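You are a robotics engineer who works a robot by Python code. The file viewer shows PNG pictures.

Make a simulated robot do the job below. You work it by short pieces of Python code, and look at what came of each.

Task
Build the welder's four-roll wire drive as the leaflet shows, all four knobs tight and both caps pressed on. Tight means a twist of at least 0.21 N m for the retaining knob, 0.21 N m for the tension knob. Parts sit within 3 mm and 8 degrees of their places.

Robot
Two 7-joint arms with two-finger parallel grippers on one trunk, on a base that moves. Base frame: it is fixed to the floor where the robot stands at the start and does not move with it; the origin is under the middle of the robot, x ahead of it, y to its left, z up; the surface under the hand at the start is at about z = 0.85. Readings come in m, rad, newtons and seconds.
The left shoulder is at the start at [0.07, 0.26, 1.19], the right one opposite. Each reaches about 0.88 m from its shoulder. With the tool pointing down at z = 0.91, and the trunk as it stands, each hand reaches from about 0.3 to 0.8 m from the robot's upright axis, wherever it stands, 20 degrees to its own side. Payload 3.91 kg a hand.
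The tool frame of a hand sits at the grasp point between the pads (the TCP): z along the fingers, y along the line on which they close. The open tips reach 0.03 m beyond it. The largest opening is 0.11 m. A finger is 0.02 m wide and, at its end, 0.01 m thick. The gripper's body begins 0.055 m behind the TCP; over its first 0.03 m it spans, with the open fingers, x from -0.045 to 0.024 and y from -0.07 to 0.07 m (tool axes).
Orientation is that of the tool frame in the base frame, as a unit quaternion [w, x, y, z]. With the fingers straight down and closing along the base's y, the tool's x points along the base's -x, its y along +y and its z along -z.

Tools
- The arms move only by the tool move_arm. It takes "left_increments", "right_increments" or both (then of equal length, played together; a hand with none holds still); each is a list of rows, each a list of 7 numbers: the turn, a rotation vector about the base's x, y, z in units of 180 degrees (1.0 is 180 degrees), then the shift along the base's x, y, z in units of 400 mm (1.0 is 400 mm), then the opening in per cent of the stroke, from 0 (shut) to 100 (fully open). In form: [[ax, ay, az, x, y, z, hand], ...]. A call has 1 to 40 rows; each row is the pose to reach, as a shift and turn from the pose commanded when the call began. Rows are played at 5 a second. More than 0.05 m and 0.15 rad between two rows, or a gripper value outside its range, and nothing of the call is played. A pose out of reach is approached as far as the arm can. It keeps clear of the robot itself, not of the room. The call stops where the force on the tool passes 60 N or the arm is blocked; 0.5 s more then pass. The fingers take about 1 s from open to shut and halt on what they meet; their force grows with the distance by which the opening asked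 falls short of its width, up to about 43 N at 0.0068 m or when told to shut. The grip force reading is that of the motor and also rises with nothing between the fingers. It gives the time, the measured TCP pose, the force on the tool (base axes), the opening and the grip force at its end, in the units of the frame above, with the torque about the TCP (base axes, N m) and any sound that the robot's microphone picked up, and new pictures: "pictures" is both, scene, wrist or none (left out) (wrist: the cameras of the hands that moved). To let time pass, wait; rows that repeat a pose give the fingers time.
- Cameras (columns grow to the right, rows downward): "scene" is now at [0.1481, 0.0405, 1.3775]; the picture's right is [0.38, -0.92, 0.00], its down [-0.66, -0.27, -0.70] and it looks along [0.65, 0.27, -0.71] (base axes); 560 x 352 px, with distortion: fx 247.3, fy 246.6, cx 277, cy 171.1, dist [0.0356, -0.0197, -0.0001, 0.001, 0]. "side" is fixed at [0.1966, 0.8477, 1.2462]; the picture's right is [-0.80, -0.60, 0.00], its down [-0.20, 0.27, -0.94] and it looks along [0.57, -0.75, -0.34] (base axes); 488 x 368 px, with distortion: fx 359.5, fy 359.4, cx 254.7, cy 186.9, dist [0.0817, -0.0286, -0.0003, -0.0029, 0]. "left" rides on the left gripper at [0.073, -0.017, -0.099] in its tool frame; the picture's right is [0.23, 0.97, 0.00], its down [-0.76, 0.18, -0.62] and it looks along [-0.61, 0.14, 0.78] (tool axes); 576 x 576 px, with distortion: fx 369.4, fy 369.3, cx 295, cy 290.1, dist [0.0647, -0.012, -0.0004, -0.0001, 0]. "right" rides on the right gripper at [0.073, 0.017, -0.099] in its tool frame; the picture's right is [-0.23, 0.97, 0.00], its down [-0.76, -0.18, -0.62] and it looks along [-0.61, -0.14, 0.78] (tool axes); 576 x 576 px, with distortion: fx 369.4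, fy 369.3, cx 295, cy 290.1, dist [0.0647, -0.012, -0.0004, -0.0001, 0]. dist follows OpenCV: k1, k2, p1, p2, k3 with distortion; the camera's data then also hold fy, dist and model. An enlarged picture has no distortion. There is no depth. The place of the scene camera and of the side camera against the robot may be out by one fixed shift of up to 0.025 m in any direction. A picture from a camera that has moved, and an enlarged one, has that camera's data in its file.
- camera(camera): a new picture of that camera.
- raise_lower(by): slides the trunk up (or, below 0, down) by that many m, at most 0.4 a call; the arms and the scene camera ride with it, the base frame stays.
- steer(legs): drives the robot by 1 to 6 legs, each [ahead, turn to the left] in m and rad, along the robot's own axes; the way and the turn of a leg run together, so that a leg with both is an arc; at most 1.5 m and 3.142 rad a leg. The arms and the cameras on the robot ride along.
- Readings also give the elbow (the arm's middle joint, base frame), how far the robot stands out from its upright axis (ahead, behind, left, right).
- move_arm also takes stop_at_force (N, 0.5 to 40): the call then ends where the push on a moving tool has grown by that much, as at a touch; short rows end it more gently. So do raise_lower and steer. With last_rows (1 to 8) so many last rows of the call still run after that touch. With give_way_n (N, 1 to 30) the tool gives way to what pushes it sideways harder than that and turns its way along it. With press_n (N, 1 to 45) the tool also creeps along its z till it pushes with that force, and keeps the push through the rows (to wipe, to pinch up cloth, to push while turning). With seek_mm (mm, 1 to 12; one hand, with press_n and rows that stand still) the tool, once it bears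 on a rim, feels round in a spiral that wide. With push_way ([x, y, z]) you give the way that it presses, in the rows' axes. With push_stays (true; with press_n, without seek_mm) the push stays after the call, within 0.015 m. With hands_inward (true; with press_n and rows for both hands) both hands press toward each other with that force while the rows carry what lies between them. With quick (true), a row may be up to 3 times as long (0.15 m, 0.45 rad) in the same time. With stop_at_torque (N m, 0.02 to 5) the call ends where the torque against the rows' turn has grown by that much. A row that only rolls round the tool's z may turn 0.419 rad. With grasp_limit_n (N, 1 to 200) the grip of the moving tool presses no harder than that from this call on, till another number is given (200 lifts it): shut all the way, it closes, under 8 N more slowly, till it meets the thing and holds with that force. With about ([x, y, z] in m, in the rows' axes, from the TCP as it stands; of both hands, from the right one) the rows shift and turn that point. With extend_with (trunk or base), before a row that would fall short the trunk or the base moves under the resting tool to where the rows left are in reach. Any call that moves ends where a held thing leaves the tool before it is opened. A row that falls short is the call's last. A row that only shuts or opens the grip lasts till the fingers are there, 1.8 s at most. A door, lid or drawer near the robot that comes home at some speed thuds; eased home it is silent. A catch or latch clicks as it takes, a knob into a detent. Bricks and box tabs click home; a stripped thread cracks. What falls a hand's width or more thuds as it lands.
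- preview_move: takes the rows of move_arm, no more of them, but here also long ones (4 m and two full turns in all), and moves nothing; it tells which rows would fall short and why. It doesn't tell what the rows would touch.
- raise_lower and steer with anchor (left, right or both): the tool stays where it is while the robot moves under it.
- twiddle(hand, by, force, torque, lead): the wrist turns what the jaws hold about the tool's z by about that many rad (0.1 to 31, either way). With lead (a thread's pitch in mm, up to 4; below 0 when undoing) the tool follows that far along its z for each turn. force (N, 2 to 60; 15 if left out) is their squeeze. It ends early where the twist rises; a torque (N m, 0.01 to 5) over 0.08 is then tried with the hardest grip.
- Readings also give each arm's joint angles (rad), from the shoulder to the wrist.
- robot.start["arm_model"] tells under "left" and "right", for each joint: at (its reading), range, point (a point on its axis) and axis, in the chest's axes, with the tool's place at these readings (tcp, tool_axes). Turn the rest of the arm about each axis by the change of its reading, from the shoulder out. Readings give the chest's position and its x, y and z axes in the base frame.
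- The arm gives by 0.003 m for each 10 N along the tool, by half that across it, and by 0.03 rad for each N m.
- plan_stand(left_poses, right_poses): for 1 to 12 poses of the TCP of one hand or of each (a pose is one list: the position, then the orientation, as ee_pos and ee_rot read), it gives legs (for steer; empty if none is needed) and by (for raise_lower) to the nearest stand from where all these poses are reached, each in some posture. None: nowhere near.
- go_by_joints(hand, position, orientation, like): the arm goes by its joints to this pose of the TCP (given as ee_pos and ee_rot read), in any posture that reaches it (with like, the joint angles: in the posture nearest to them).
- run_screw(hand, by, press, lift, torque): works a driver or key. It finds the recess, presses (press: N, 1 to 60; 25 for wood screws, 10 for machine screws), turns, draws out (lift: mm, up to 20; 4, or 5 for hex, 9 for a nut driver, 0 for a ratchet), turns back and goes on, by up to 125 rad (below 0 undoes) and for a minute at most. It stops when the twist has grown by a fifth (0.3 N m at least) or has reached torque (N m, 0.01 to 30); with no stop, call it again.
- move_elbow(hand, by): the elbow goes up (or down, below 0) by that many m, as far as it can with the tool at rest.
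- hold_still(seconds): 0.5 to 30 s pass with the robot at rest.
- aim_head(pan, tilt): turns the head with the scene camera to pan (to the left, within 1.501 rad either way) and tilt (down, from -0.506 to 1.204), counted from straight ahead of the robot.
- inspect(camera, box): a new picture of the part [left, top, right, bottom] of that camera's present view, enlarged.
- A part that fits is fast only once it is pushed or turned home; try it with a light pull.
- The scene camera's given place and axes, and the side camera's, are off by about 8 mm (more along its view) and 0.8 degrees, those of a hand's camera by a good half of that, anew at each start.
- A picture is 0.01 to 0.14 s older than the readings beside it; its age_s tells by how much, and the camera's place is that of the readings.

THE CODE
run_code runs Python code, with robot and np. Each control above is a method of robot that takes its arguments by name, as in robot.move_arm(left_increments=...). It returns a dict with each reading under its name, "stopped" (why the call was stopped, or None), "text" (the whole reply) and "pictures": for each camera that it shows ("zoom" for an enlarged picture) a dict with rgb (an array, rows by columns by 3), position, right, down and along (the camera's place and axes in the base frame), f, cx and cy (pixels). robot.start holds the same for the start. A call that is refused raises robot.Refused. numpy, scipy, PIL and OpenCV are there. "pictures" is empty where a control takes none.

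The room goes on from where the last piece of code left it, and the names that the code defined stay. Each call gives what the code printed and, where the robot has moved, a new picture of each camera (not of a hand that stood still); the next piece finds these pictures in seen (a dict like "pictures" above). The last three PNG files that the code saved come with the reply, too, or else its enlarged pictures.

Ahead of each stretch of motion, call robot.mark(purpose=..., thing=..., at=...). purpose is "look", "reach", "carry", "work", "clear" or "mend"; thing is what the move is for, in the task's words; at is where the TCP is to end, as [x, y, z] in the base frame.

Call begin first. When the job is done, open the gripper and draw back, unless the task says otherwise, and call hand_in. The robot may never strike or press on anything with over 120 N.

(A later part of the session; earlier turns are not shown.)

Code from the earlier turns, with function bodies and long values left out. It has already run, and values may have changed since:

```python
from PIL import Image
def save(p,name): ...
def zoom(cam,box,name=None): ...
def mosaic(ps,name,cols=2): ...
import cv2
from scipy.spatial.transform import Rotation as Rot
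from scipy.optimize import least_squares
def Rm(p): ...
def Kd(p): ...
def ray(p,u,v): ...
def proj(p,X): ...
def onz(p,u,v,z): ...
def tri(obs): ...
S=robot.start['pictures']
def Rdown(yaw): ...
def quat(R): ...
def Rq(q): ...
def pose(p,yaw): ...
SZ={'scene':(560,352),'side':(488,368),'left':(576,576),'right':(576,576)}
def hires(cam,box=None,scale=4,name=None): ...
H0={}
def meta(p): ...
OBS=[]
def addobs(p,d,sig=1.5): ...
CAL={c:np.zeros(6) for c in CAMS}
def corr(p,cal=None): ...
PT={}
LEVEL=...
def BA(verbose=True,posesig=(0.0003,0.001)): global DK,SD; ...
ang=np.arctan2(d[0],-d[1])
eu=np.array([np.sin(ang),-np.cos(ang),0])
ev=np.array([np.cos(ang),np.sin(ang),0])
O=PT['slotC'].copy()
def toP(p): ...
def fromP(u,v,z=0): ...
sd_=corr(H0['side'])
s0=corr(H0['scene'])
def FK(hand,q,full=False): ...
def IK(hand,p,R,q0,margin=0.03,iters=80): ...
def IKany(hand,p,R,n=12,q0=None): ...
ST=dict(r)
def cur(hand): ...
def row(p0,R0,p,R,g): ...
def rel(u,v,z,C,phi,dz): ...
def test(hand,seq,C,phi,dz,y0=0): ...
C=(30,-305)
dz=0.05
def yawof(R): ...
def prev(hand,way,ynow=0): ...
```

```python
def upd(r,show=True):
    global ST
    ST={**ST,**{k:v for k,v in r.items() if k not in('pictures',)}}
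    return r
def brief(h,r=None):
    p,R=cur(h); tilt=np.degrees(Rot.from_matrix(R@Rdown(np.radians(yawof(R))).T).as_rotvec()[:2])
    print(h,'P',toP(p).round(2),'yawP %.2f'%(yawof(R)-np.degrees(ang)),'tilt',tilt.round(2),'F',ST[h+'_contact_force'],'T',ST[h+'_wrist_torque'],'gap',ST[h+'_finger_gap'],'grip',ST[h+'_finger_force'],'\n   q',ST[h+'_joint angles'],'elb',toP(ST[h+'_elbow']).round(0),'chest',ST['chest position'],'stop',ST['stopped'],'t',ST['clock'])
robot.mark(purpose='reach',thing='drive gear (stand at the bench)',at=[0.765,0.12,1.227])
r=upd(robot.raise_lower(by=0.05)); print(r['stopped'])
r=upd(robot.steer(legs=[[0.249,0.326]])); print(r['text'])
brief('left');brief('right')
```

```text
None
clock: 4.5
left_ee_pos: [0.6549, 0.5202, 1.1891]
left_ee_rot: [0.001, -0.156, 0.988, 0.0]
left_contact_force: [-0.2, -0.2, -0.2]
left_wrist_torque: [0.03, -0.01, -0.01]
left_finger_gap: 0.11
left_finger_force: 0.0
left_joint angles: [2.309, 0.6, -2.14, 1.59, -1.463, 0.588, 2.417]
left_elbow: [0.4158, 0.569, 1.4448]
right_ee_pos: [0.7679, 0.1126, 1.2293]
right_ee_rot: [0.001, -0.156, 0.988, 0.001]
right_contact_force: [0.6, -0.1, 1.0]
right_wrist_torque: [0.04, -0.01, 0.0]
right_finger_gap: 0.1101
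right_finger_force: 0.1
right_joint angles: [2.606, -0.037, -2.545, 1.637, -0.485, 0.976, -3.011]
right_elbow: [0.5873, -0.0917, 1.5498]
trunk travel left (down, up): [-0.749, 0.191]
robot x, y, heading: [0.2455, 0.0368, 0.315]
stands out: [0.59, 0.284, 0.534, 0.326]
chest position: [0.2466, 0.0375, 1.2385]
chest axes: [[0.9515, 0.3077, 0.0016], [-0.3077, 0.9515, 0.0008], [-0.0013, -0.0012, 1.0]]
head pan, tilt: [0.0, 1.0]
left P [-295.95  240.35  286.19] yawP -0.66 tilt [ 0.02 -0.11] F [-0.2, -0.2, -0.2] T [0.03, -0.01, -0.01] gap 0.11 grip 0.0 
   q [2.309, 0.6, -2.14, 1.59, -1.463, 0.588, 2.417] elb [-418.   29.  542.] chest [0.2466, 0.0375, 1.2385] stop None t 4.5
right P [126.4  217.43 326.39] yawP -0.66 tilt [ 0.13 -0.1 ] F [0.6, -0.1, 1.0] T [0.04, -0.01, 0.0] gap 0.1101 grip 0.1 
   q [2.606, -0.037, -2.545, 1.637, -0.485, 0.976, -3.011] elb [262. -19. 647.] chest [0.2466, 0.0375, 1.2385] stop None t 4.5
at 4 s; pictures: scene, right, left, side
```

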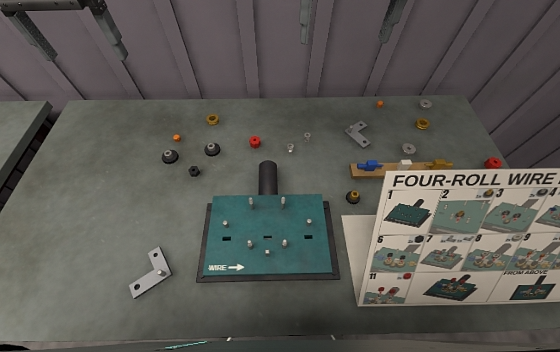

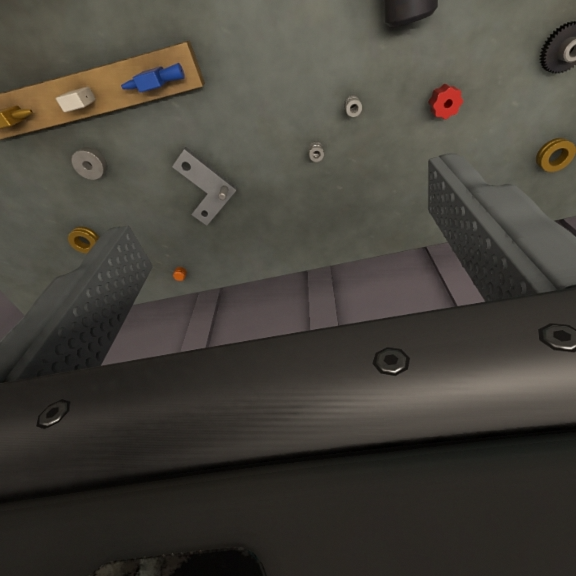

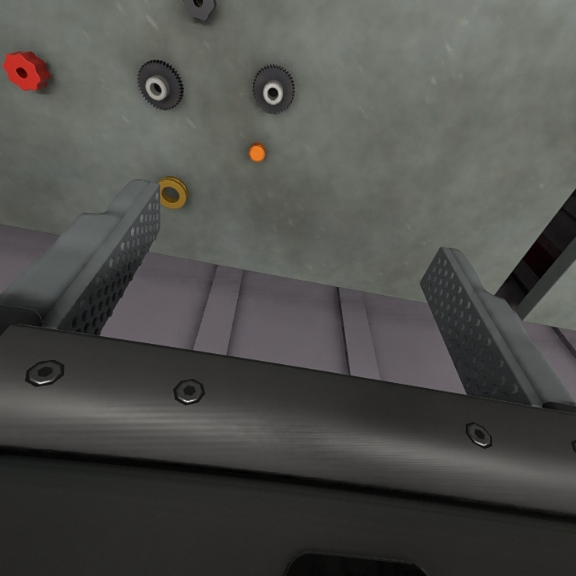

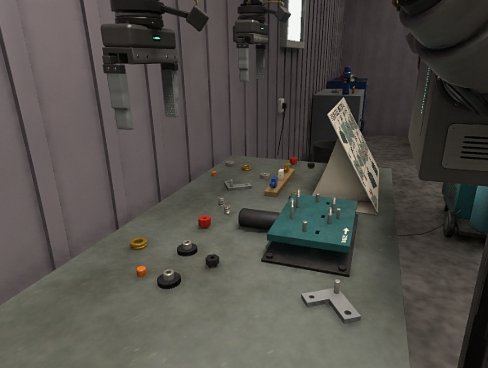

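```python
LAST={}
def look(cam):
    p=robot.camera(camera=cam)['pictures'][cam]; p=dict(p,cam=cam); LAST[cam]=p; return p
def zat(cam,X,scale=6):
    p=LAST[cam]; W,H=SZ[cam]; u,v=proj(corr(p),X)[0]
    if not(3<u<W-3 and 3<v<H-3): return None
    tw,th=W/scale,H/scale; x=np.clip(u-tw/2,0,W-tw); y=np.clip(v-th/2,0,H-th)
    z=zoom(cam,[x,y,min(W,x+tw),min(H,y+th)]); return dict(z,cam=cam)
def patch(p,X,half=25,n=300,ax=None):
    a,b=ax if ax is not None else (eu,ev)
    g=(np.arange(n)-(n-1)/2)*(2*half/n)/1000
    P=np.asarray(X)+g[None,:,None]*a-g[:,None,None]*b
    q=corr(p); c=(P-q['position'])@Rm(q).T
    mx=(c[...,0]/c[...,2]*q['f']+q['cx']).astype(np.float32); my=(c[...,1]/c[...,2]*q['f']+q['cy']).astype(np.float32)
    return cv2.remap(p['rgb'],mx,my,cv2.INTER_CUBIC)
def label(im,t):
    im=np.ascontiguousarray(im); cv2.putText(im,t,(3,14),cv2.FONT_HERSHEY_SIMPLEX,0.45,(255,255,0),1,cv2.LINE_AA); return im
def ticks(im,half,step=5):
    n=im.shape[0]; im=np.ascontiguousarray(im)
    for k in range(-int(half//step),int(half//step)+1):
        x=int(round((n-1)/2+k*step*n/(2*half))); L=10 if k==0 else 5
        for a,b in(((x,0),(x,L)),((x,n-1),(x,n-1-L)),((0,x),(L,x)),((n-1,x),(n-1-L,x))): cv2.line(im,a,b,(0,255,0),1)
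    cv2.drawMarker(im,(n//2,n//2),(255,0,255),cv2.MARKER_CROSS,7,1); return im
for c in('scene','left','right'): look(c)
Z2={}
lst=[('left',n) for n in('gearA','gearB','cap1','roll1','red1')]+[('right',n) for n in('spr1','spr2','red1','roll1','a2pin','a2s','a2b','cap2','brg2','roll2','blue','white')]+[('scene',n) for n in('pinion','shaft','postL')]
ims=[]
for c,n in lst:
    z=zat(c,PT[n]); Z2[c,n]=z
    ims.append(label(ticks(patch(z,PT[n],25,260),25),c+' '+n))
mosaic(ims,'a.png',5)
H2=hires('scene',[120,90,520,310],4,'b.png')
```

```text
at 4 s; pictures: a.png, b.png
```

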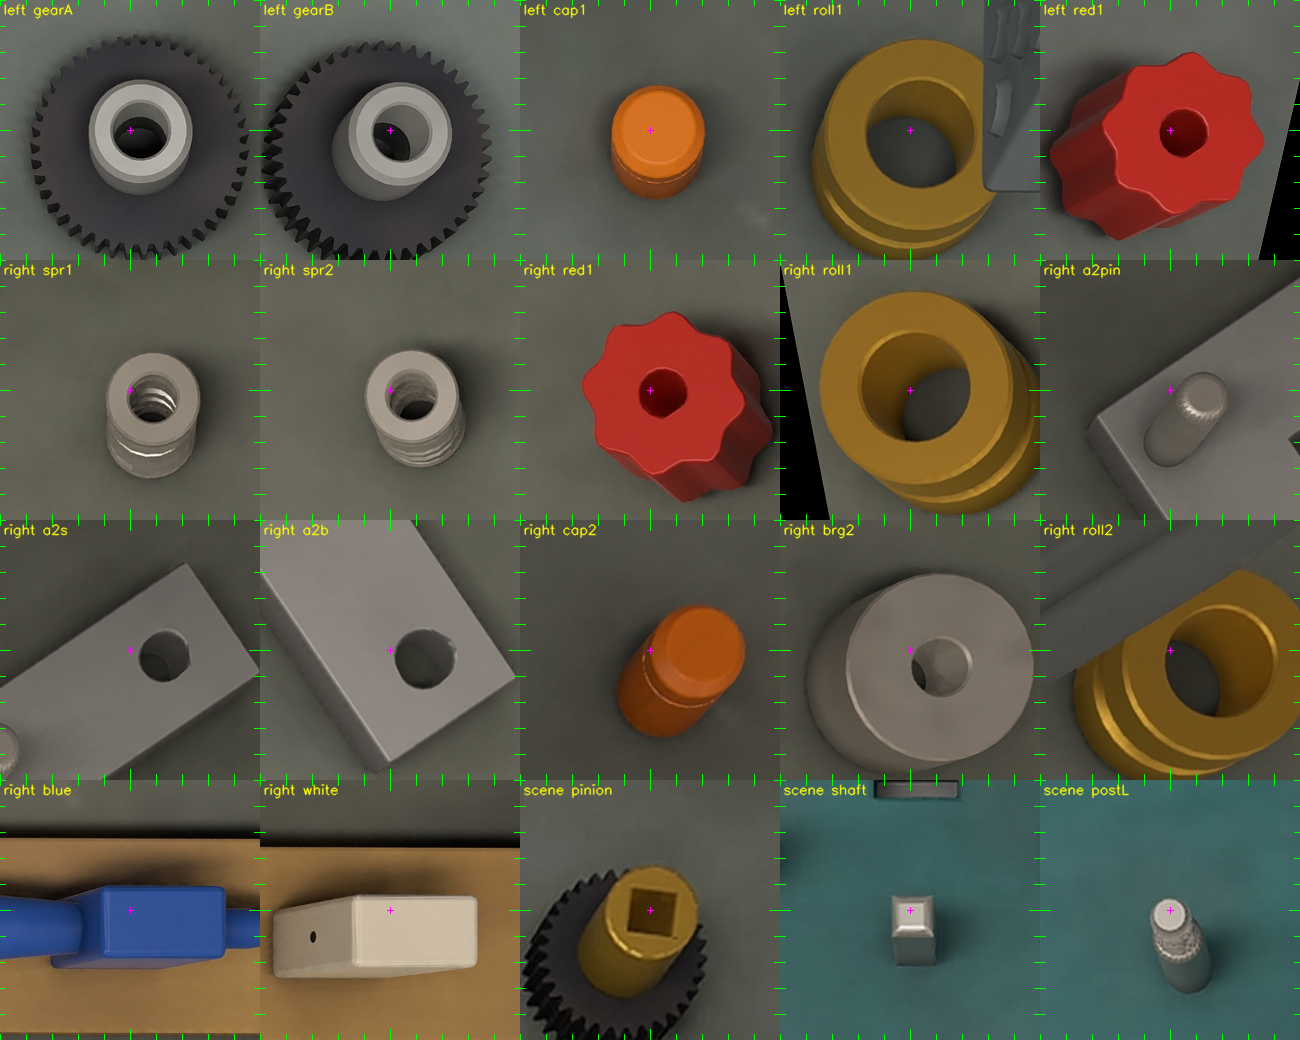

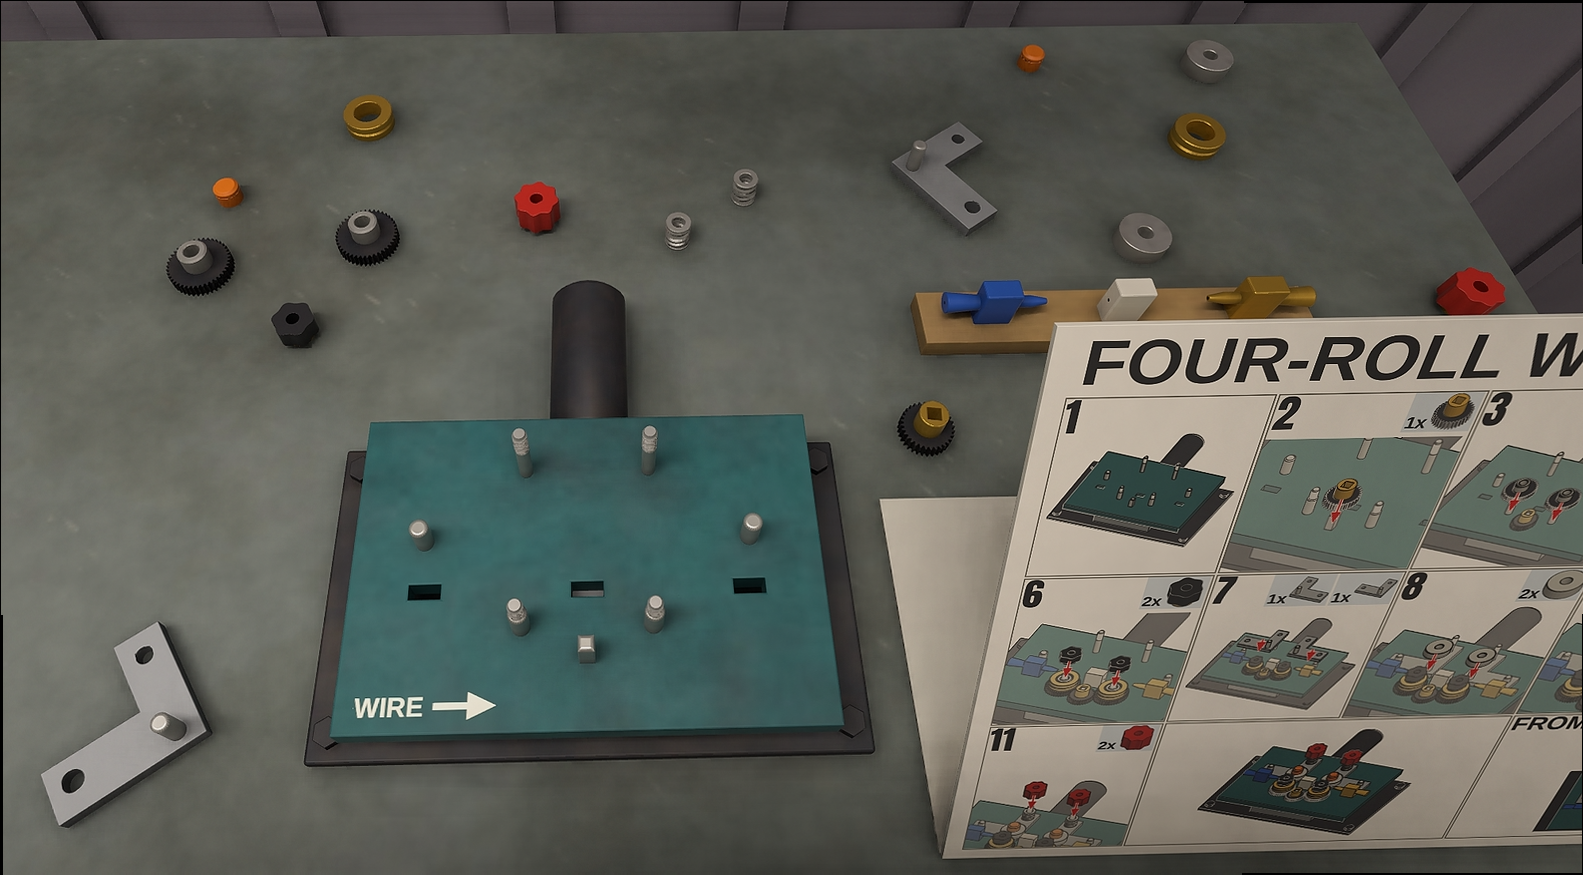

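```python
from scipy.ndimage import map_coordinates,gaussian_filter
def fitc(p,X,radii,guess=(0,0),search=3,half=None,arc=None,rtol=0.04):
    """concentric circles on the level plane through X; returns 3D centre, radius scale, overlay"""
    half=half or max(radii)+search+max(abs(guess[0]),abs(guess[1]))+2; ppm=14; n=int(2*half*ppm); ppm=n/(2*half)
    im=patch(p,X,half,n); g=np.log(im.astype(np.float32)+12)
    q=corr(p); mmpx=1000*np.linalg.norm(np.asarray(X)-q['position'])/p['f']; s=max(1.2,0.6*mmpx*ppm)
    gx=np.stack([gaussian_filter(g[...,k],s,order=(0,1)) for k in range(3)]); gy=np.stack([gaussian_filter(g[...,k],s,order=(1,0)) for k in range(3)])
    th=np.radians(np.linspace(*(arc or(0,357)),120)); c,sn=np.cos(th),np.sin(th); m=(n-1)/2
    def score(a,b,k):
        a=np.atleast_1d(a)[:,None];b=np.atleast_1d(b)[:,None]; tot=0
        for r_ in radii:
            xx=m+(a+k*r_*c)*ppm; yy=m-(b+k*r_*sn)*ppm; v=0
            for ch in range(3):
                v=v+(map_coordinates(gx[ch],[yy,xx],order=1)*c-map_coordinates(gy[ch],[yy,xx],order=1)*sn)**2
            tot=tot+(v**0.25).mean(1)
        return tot
    d=np.arange(-search,search+0.01,0.2); A,B=np.meshgrid(d+guess[0],d+guess[1]); A=A.ravel();B=B.ravel()
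    best=max(((sc.max(),A[sc.argmax()],B[sc.argmax()],k) for k in (1-rtol,1,1+rtol) for sc in [score(A,B,k)]))
    from scipy.optimize import minimize
    x0=np.array([best[1],best[2],best[3]*10])
    o=minimize(lambda x:-score(x[0],x[1],x[2]/10)[0],x0,method='Nelder-Mead',options=dict(xatol=0.003,fatol=1e-6,initial_simplex=np.vstack([x0,x0+np.diag([.1,.1,.1])])))
    a,b,k=o.x; k/=10; im=cv2.resize(im,(260,260),interpolation=cv2.INTER_AREA); f=260/n
    for r_ in radii:
        for t in np.radians(np.arange(0,360,15)): cv2.circle(im,(int(16*((m+.5+(a+k*r_*np.cos(t))*ppm)*f-.5)),int(16*((m+.5-(b+k*r_*np.sin(t))*ppm)*f-.5))),14,(0,255,255),-1,cv2.LINE_AA,4)
    return np.asarray(X)+(eu*a+ev*b)/1000,k,im,(a,b)
RAD=dict(gear=[5.8],cap=[7.3],roll=[10.6],red=[4.6],blk=[4.6],spr=[4.7],a1s=[4.8],a2s=[4.8],a1b=[5.8],a2b=[5.8],brg=[5.8],post=[3.0],stud=[3.0],piv=[3.3])
def radof(n):
    for k in RAD:
        if n.startswith(k): return RAD[k]
def measure(z,n,X=None,guess=(0,0),search=3,radii=None,add=True,sig=1.0,**kw):
    X=PT[n] if X is None else X
    Xc,k,im,ab=fitc(z,X,radii or radof(n),guess,search,**kw); u,v=proj(corr(z),Xc)[0]
    if add: OBS.append((n,meta(z),u,v,sig))
    return label(im,'%s %s %.2f %.2f r%.2f'%(z['cam'][0],n,ab[0],ab[1],k*(radii or radof(n))[0])),Xc
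G={('left','gearA'):(2,0),('left','gearB'):(2,0),('left','cap1'):(1.5,.5),('left','roll1'):(2,0),('left','red1'):(2.5,-.5),('right','spr1'):(4.5,-1),('right','spr2'):(4,-1),('right','red1'):(2.5,-.5),('right','roll1'):(1,.5),('right','a2s'):(6.5,-1),('right','a2b'):(7,-1.5),('right','cap2'):(10,1),('right','brg2'):(6,-3),('right','roll2'):(9.5,-2)}
n0=len(OBS); ims=[measure(Z2[k],k[1],guess=g,search=1.5)[0] for k,g in G.items()]
for n in('gearA','gearB','roll1','red1','blk1','spr1','spr2','a1s','a1b','a2s','a2b','brg1','brg2','roll2','red2','postL','postR','studL','studR','pivL','pivR'):
    z=zat('scene',PT[n]); ims.append(measure(z,n,search=3)[0])
mosaic(ims,'a.png',7)
```

```text
at 4 s; pictures: a.png
```

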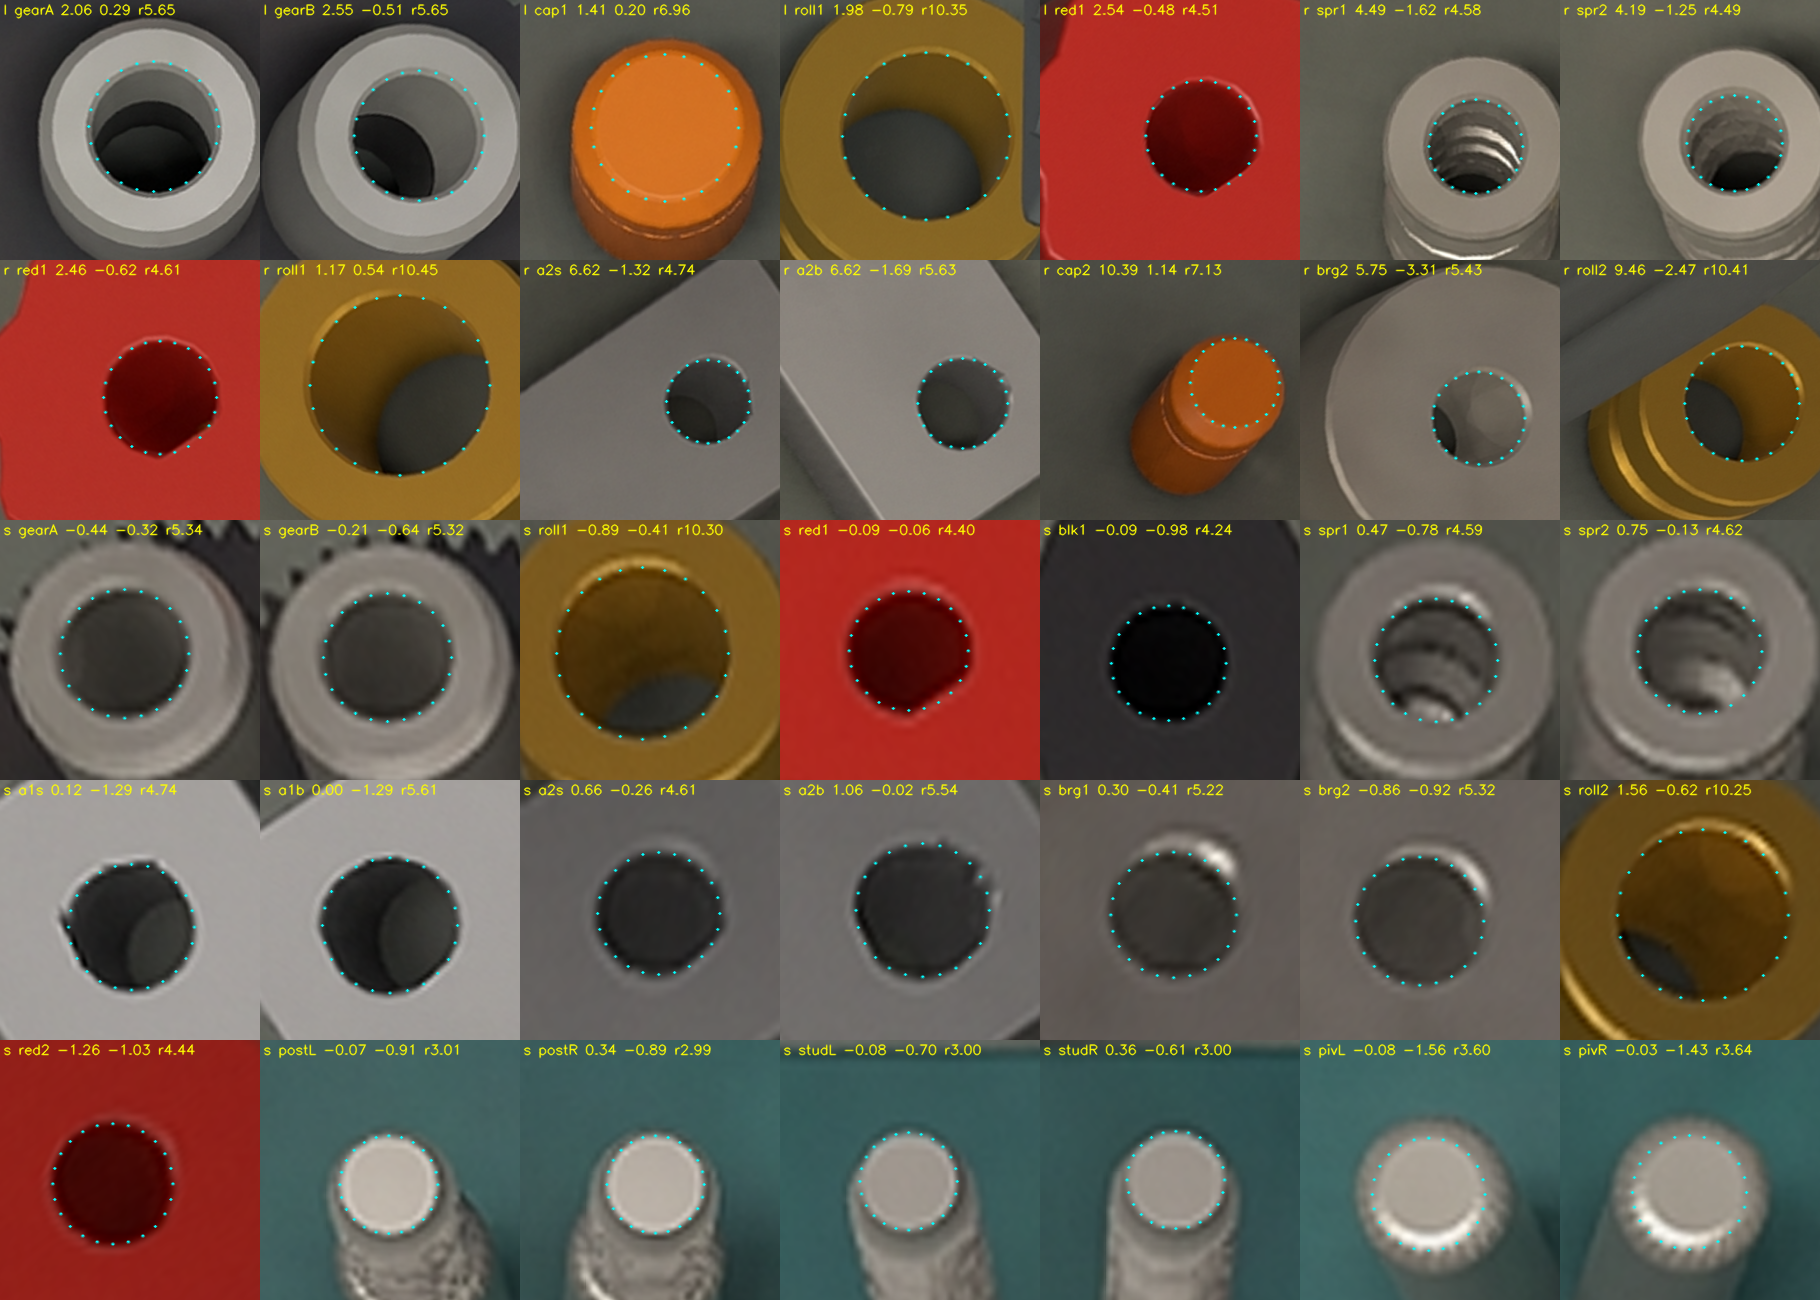

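```python
addobs(H2,dict(slotL=(424,592),slotC=(587,589),slotR=(749,585),cBL=(370,422),cBR=(803,415),cFL=(331,737),cFR=(843,725),pinion=(934,413),shaft=(586,642),cap1=(226,187),cap2=(1033,52),a1pin=(160,721),a2pin=(920,146)))
addobs(H0['side'],dict(brg1=(655,105),roll2=(753,131),brg2=(867,177),red2=(1039,80)))
LEVEL+= [['brg1','brg2'],['roll1','roll2'],['red1','red2']]
BA(posesig=(0.0004,0.001))
def reframe():
    global O,eu,ev,ang
    d=PT['slotR']-PT['slotL']+PT['pivR']-PT['pivL']+PT['cFR']-PT['cFL']+PT['cBR']-PT['cBL']; ang=np.arctan2(d[0],-d[1]); O=PT['slotC'].copy()
    eu=np.array([np.sin(ang),-np.cos(ang),0]); ev=np.array([np.cos(ang),np.sin(ang),0]); print('O',O,'ang',np.degrees(ang),SD['slotC']*1000)
reframe(); print('pinion',toP(PT['pinion']))
YAW={'left':-0.66,'right':-0.66}   # unwrapped tool yaw against the plate
def yawP(h):
    y=yawof(cur(h)[1])-np.degrees(ang); y+=360*np.round((YAW[h]-y)/360); YAW[h]=y; return y
def RP(y): return Rdown(ang+np.radians(y))
GAP={'left':110.,'right':110.}
def plan(h,way,vmax=0.036,wmax=0.125,blend=0.03,ease=True):
    """way: list of (u,v,z,yaw,gap mm or None) in the plate frame; smooth rows from the measured pose"""
    p0,R0=cur(h); y0=yawP(h); terr=Rot.from_matrix(R0@RP(y0).T).as_rotvec()
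    W=[np.r_[p0,np.radians(y0),GAP[h]]]
    for u,v,z,y,g in way: W.append(np.r_[fromP(u,v,z),np.radians(y),W[-1][4] if g is None else g])
    W=np.array(W); d=np.diff(W,axis=0)
    c=np.maximum.reduce([np.linalg.norm(d[:,:3],axis=1)/vmax,np.abs(d[:,3])/wmax,np.full(len(d),1e-3)]); s=np.r_[0,np.cumsum(c)]
    ss=np.linspace(0,s[-1],801); D=np.array([np.interp(ss,s,W[:,k]) for k in range(5)]).T
    if len(W)>2 and blend:
        k=int(min(blend/vmax,0.45*c.min())/(ss[1]))
        if k>0:
            pad=np.vstack([2*D[0]-D[k:0:-1],D,2*D[-1]-D[-2:-k-2:-1]]); D=np.array([np.convolve(pad[:,j],np.ones(2*k+1)/(2*k+1),'valid') for j in range(5)]).T
    n=int(np.ceil(s[-1]))+(2 if ease and s[-1]>0.3 else 0); n=max(n,1)
    w=np.ones(n)
    if ease and n>2: w[0]=0.5; w[-1]=0.3; w[-2]=min(w[-2],0.7)
    t=np.cumsum(w)/w.sum(); out=[]
    for ti in t:
        x=np.array([np.interp(ti*s[-1],ss,D[:,j]) for j in range(5)]); R=Rot.from_rotvec(terr*(1-ti)).as_matrix()@Rdown(ang+x[3])
        rv=Rot.from_matrix(R@R0.T).as_rotvec(); dy=x[3]-np.radians(y0)
        if abs(dy)>2.5 and rv[2]*dy<0: rv=rv-2*np.pi*rv/np.linalg.norm(rv)
        out.append([float(a) for a in np.r_[rv/np.pi,(x[:3]-p0)/0.4,np.clip(x[4]/1.1,0,100)]])
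    return out,np.degrees(W[-1,3]),W[-1,4]
def move(h,way,purpose=None,thing=None,vmax=0.036,blend=0.03,check=True,**kw):
    rows,y,g=plan(h,way,vmax=vmax,blend=blend)
    if check:
        t=robot.preview_move(**{h+'_increments':rows})['text']
        if 'every row' not in t: print('PREVIEW',t); raise RuntimeError('not in reach')
    if purpose: robot.mark(purpose=purpose,thing=thing,at=[float(a) for a in fromP(*way[-1][:3])])
    r=upd(robot.move_arm(**{h+'_increments':rows},**kw)); YAW[h]=y; GAP[h]=g; yawP(h); brief(h)
    ex=[l for l in r['text'].split('\n') if l.split(':')[0] not in KEYS0]
    if ex: print('   >>',ex)
    return r
KEYS0=set(robot.start.keys())
FING={('right',110.1):hires('right',[0,130,576,390],3),('left',110.):hires('left',[0,160,576,410],3)}
pu,pv,pz=toP(PT['pinion'])
move('right',[(pu,pv+10,140,-80,50),(pu,pv,55,-95,42)],'reach','drive gear')
```

```text
scene [ 1.8  1.2 -1.2  1.4 -4.5 -9.7] +- [2.6 2.9 3.4 1.5 2.3 2.1]
side [-0.2 -1.7 -6.8  3.1 -5.6 -4.4] +- [2.4 3.6 2.8 1.4 2.7 1.8]
left [-5.4 -2.4 -4.1  5.1 -0.1  4.4] +- [2.4 2.7 3.4 2.7 2.8 2.6]
right [ 6.9  4.4  8.7 -0.6 -4.5 -5.3] +- [2.9 3.1 3.6 4.  2.7 2.5]
shift [ 0.1044 17.3129  5.6064] rms 0.5875723914648258
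outliers []
O [0.524  0.1629 0.9063] ang 18.4455188047209 [2.546  2.6129 3.843 ]
pinion [210.104  112.6613 -28.7242]
right P [209.23 113.56  54.91] yawP -94.96 tilt [0. 0.] F [0.3, 0.6, 0.5] T [0.0, 0.03, 0.0] gap 0.0419 grip 0.0 
   q [1.962, 0.358, -2.218, 2.206, -0.956, 0.017, -1.332] elb [405. 108. 454.] chest [0.2478, 0.0392, 1.2399] stop None t 8.1
   >> ["right joints allow a turn about the tool's z of: [4.363, -1.571]"]
at 8 s; pictures: scene, right, side, 224_zoom.png, 225_zoom.png, 226_zoom.png
```

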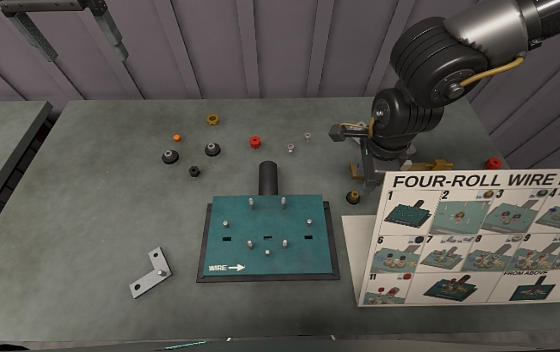

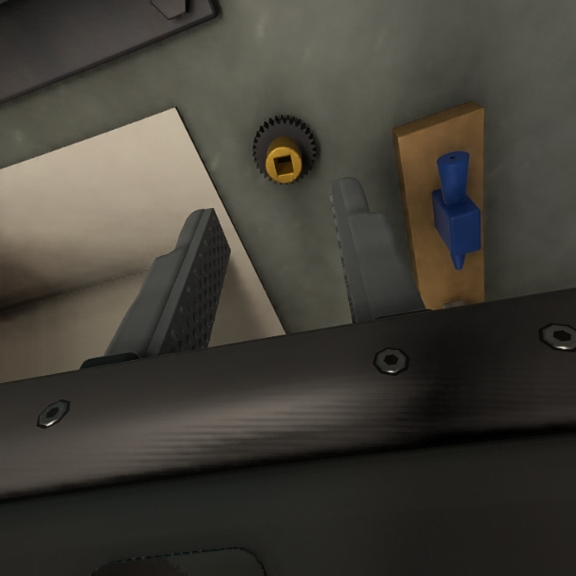

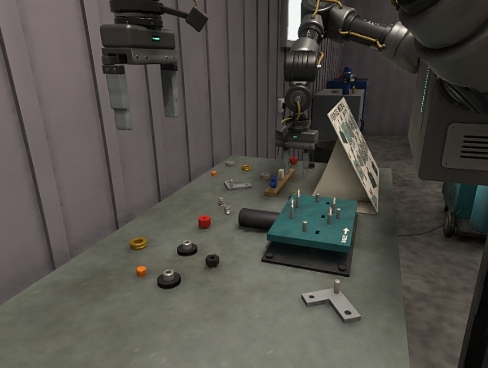

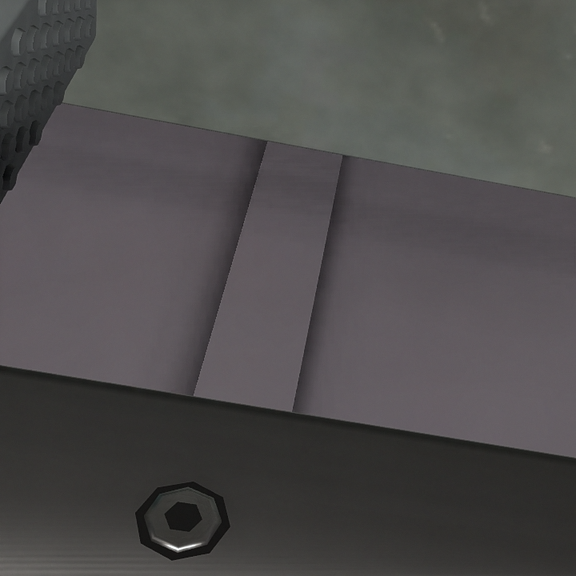

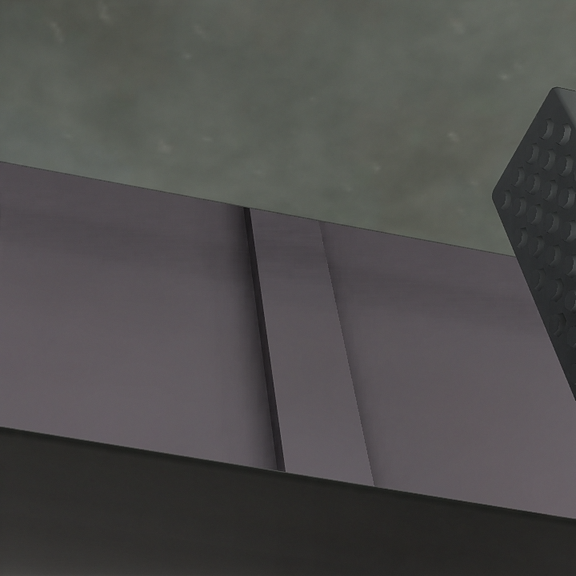

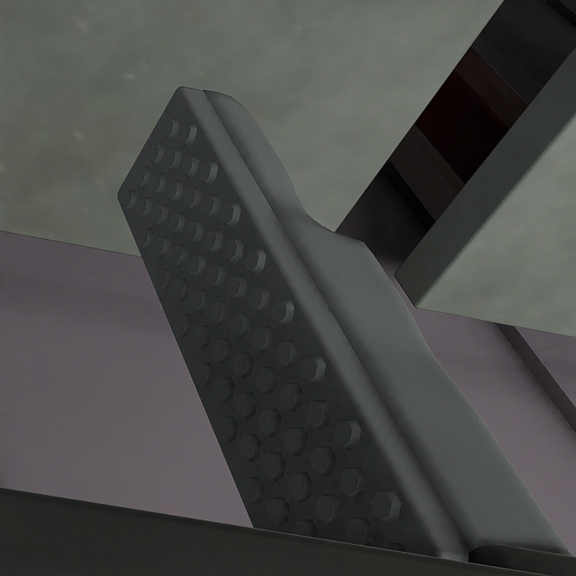

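```python
look('right'); look('side'); look('scene')
FING['right',41.9]=hires('right',[100,130,430,390],3)
H3=hires('right',[140,0,500,280],4,'a.png')
def toolcam(p,h,st=None):
    """picture with its (uncorrected) pose expressed in the tool frame"""
    P,R=cur(h) if st is None else st
    q=dict(p); q['position']=R.T@(np.array(p['position'])-P)
    for k in('right','down','along'): q[k]=R.T@np.array(p[k])
    return q
TC={'right':meta(toolcam(H3,'right')),'left':meta(toolcam(FING['left',110.],'left'))}
print(TC)
def intool(p,h): q=dict(p); q.update({k:TC[h][k] for k in('position','right','down','along')}); return q
ims=[]
for g,sgn in((110.1,-1),(41.9,-1),(110.1,1)):
    im=patch(intool(FING['right',g],'right'),np.array([0,sgn*g/2000,0.01]),30,600,ax=(np.array([1.,0,0]),np.array([0,0,-1.])))
    ims.append(label(ticks(im,30),'%s %s'%(g,sgn)))
mosaic(ims,'b.png',3)
```

```text
{'right': {'position': array([ 0.0721,  0.0186, -0.0981]), 'right': array([-0.2268,  0.974 , -0.0011]), 'down': array([-0.7618, -0.1781, -0.6228]), 'along': array([-0.6068, -0.1404,  0.7824]), 'f': 1497.0, 'cx': 621.1693111066479, 'cy': 1148.2, 'cam': 'right'}, 'left': {'position': array([ 0.0748, -0.0187, -0.1011]), 'right': array([0.2265, 0.9741, 0.0013]), 'down': array([-0.7609,  0.1777, -0.624 ]), 'along': array([-0.608 ,  0.1404,  0.7814]), 'f': 1116.35, 'cx': 862.7881877456233, 'cy': 389.8714708520179, 'cam': 'left'}}
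at 8 s; pictures: a.png, b.png
```

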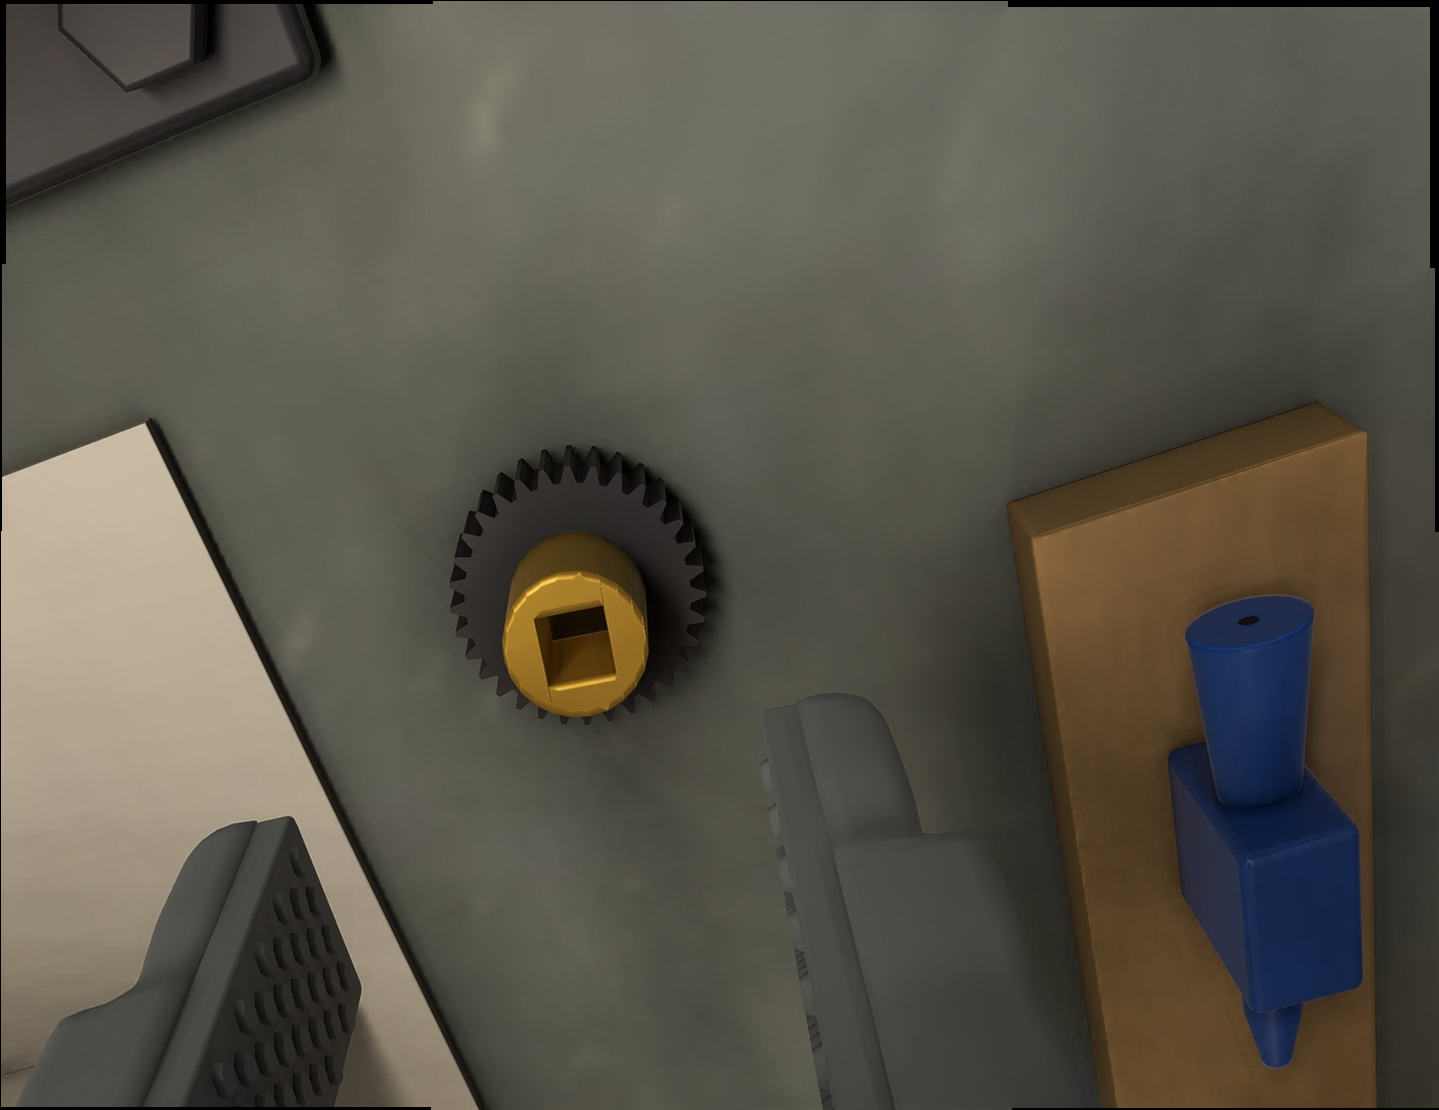

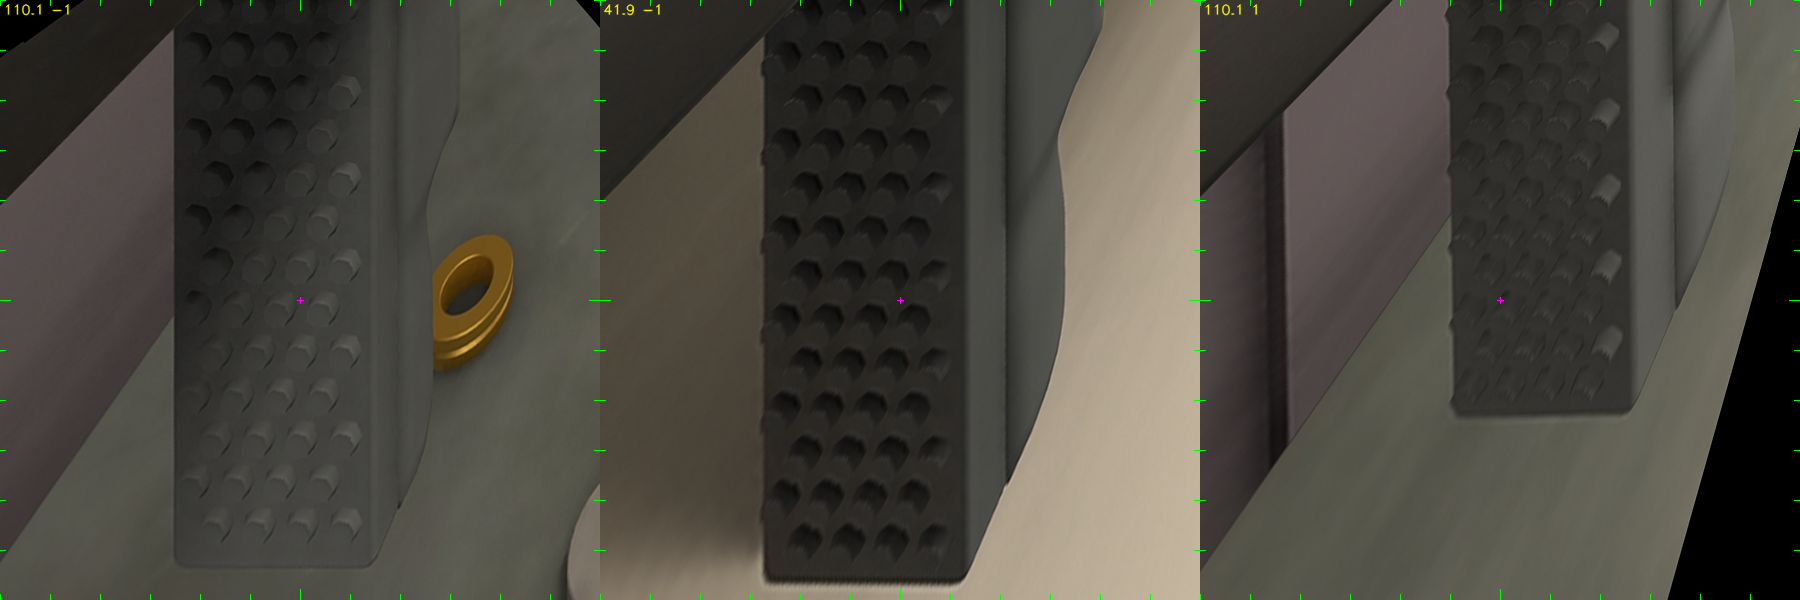

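```python
def blank(): Image.fromarray(np.zeros((8,8,3),np.uint8)).save('z.png')
print('left cam before',Z2['left','gearA']['position'],FING['left',110.]['position'],Z2['left','gearA']['along'])
for i in range(2):
    x=robot.camera(camera='left'); print(x['pictures']['left']['position'],x['pictures']['left']['along'],[k for k in x if k!='pictures'])
print('left reading now',ST['left_ee_pos'],ST['left_ee_rot'],ST['left_joint angles'],ST['robot x, y, heading'],ST['chest axes'])
print('scene',H2['position'],LAST['scene']['position'])
for h in('left','right'):
    p,R=FK(h,ST[h+'_joint angles']); Rc=np.array(ST['chest axes']).T; print(h,'FK',Rc@p+ST['chest position'],'read',ST[h+'_ee_pos'])
for k,v in DK.items(): print(k[0],np.array(k[1:]),(v*1000).round(2))
print(H3['position'],LAST['right']['position'],seen['right']['position'])
blank()
```

```text
left cam before [0.5914 0.4819 1.2887] [0.5914 0.4819 1.2887] [ 0.5352  0.3209 -0.7814]
[0.593  0.484  1.2879] [ 0.534   0.3199 -0.7826] ['stopped', 'text', 'taken']
[0.593  0.484  1.2879] [ 0.534   0.3199 -0.7826] ['stopped', 'text', 'taken']
left reading now [0.6568, 0.5227, 1.1876] [0.0, -0.156, 0.988, 0.0] [2.307, 0.602, -2.14, 1.592, -1.461, 0.585, 2.421] [0.2454, 0.0367, 0.317] [[0.9512, 0.3085, -0.0002], [-0.3085, 0.9512, -0.0002], [0.0001, 0.0002, 1.0]]
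scene [0.3777 0.08   1.4066] [0.3794 0.0819 1.4074]
left FK [0.6561 0.5228 1.1883] read [0.6568, 0.5227, 1.1876]
right FK [0.6989 0.0007 0.9609] read [0.6979, 0.0003, 0.9612]
left [0.4657 0.3168 1.2379] [-0.13  0.21 -0.04  0.56  0.32  0.  ]
left [0.5914 0.4819 1.2887] [ 0.08 -0.24  0.01 -0.46 -0.33  0.08]
right [ 0.4461 -0.0733  1.277 ] [-0.11 -0.   -0.17 -0.2   0.13  0.03]
right [0.692  0.1039 1.3293] [ 0.16  0.04  0.22  0.19 -0.22 -0.14]
scene [0.1391 0.0003 1.3573] [-0.12  0.04 -0.07 -0.07  0.93  0.33]
scene [0.1481 0.0405 1.3775] [ 0.04 -0.08 -0.13 -0.29 -0.91 -0.18]
scene [0.3777 0.08   1.4066] [ 0.09  0.04  0.2   0.37 -0.04 -0.21]
side [0.1966 0.8477 1.2462] [-0.   -0.01 -0.01  0.02 -0.04 -0.03]
[0.6992 0.0748 1.0593] [0.6992 0.0748 1.0593] [0.6992 0.0748 1.0593]
at 8 s; pictures: z.png
```

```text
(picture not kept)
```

```python
look('left');look('scene')
def lastobs(n,cam): return [o for o in OBS if o[0]==n and o[1]['cam']==cam][-1]
for cam,ns in(('left',('gearA','gearB','red1','cap1')),('scene',('postL','postR','studL','studR','gearA','red1'))):
    for n in ns:
        o=lastobs(n,cam); old=onz(corr(o[1]),o[2],o[3],PT[n][2]); z=zat(cam,PT[n]); im,X=measure(z,n,add=False,search=2)
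        print(cam,n,(toP(old)-toP(PT[n])).round(2),(toP(X)-toP(PT[n])).round(2))
blank()
```

```text
left gearA [0.14 0.52 0.  ] [-0.29  1.29  0.  ]
left gearB [0.25 0.42 0.  ] [-0.17  0.97  0.  ]
left red1 [0.27 0.4  0.  ] [-0.07  1.07  0.  ]
left cap1 [-0.04  0.53  0.  ] [-0.81  1.95  0.  ]
scene postL [-0.21  0.23  0.  ] [-0.72  1.12  0.  ]
scene postR [-0.04  0.24  0.  ] [-0.64  1.14  0.  ]
scene studL [-0.25  0.38  0.  ] [-0.73  1.23  0.  ]
scene studR [-0.01  0.39  0.  ] [-0.6   1.22  0.  ]
scene gearA [-0.46  0.2   0.  ] [-0.63  0.62  0.  ]
scene red1 [-0.13  0.57  0.  ] [-0.66  1.06  0.  ]
at 8 s; pictures: z.png
```

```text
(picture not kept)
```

```python
OLD=dict(TC['right'])
def padobs(h,g,sgn,pts,half=30,n=600,tc=None):
    """pts: patch pixels of the far tip corner and the near tip corner -> picture pixels"""
    p=dict(FING[h,g]); p.update({k:(tc or TC[h])[k] for k in('position','right','down','along')}); out=[]
    for (a,b),xs in zip(pts,(-1,1)):
        X=np.array([(a-(n-1)/2)*2*half/n/1000,sgn*g/2000,0.01+(b-(n-1)/2)*2*half/n/1000]); u,v=proj(corr(p),X)[0]
        out.append((h,g,sgn,xs,(u-p['cx'])/p['f'],(v-p['cy'])/p['f']))
    return out
PAD=padobs('right',110.1,-1,[(174,568),(372,568)],tc=OLD)+padobs('right',41.9,-1,[(164,584),(366,584)],tc=OLD)+padobs('right',110.1,1,[(251,416),(431,416)],tc=OLD)
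for h,s in(('right',1),('left',-1)):
    TC[h]=dict(position=np.array([0.073,0.017*s,-0.099]),right=np.array([-0.2268*s,0.974,0]),down=np.array([-0.7614,-0.1773*s,-0.6235]),along=np.array([-0.6073,-0.1414*s,0.7818]),cam=h)
def padres(h,e,w,dl):
    q=corr(TC[h],{h:e}); R=Rm(q); out=[]
    for hh,g,sgn,xs,a,b in PAD:
        if hh==h:
            c=R@(np.array([xs*w,sgn*(g/2000+dl),0.030])-q['position']); out+=[(c[0]/c[2]-a)*c[2]*1000,(c[1]/c[2]-b)*c[2]*1000]
    return np.array(out)
o=least_squares(lambda x:padres('right',np.r_[x[:3],CAL['right'][3:]],x[3],x[4]),np.r_[CAL['right'][:3],0.01,0.0005],x_scale=1e-3); print(o.x*1000,o.fun.round(2))
o2=least_squares(lambda x:padres('right',x[:6],x[6],x[7]),np.r_[CAL['right'],0.01,0.0005],x_scale=1e-3); print(o2.x*1000,o2.fun.round(2))
zp=zat('right',PT['pinion'],6)
ims=[label(ticks(patch(zp,PT['pinion']+[0,0,dz],22,660),22),str(dz)) for dz in(0,-0.014)]
mosaic(ims,'a.png',2)
```

```text
[6.1705 5.9284 5.4116 9.8407 1.0681] [ 0.09  0.29 -0.02  0.12  0.07  0.24  0.04  0.19 -0.09 -0.55 -0.09 -0.3 ]
[ 9.4092  5.4811  7.344  -1.3355 14.2934  5.4826  9.7013  0.5216] [ 0.   -0.06 -0.04 -0.13  0.05  0.13  0.01  0.12  0.04 -0.09 -0.05  0.02]
at 8 s; pictures: a.png
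```

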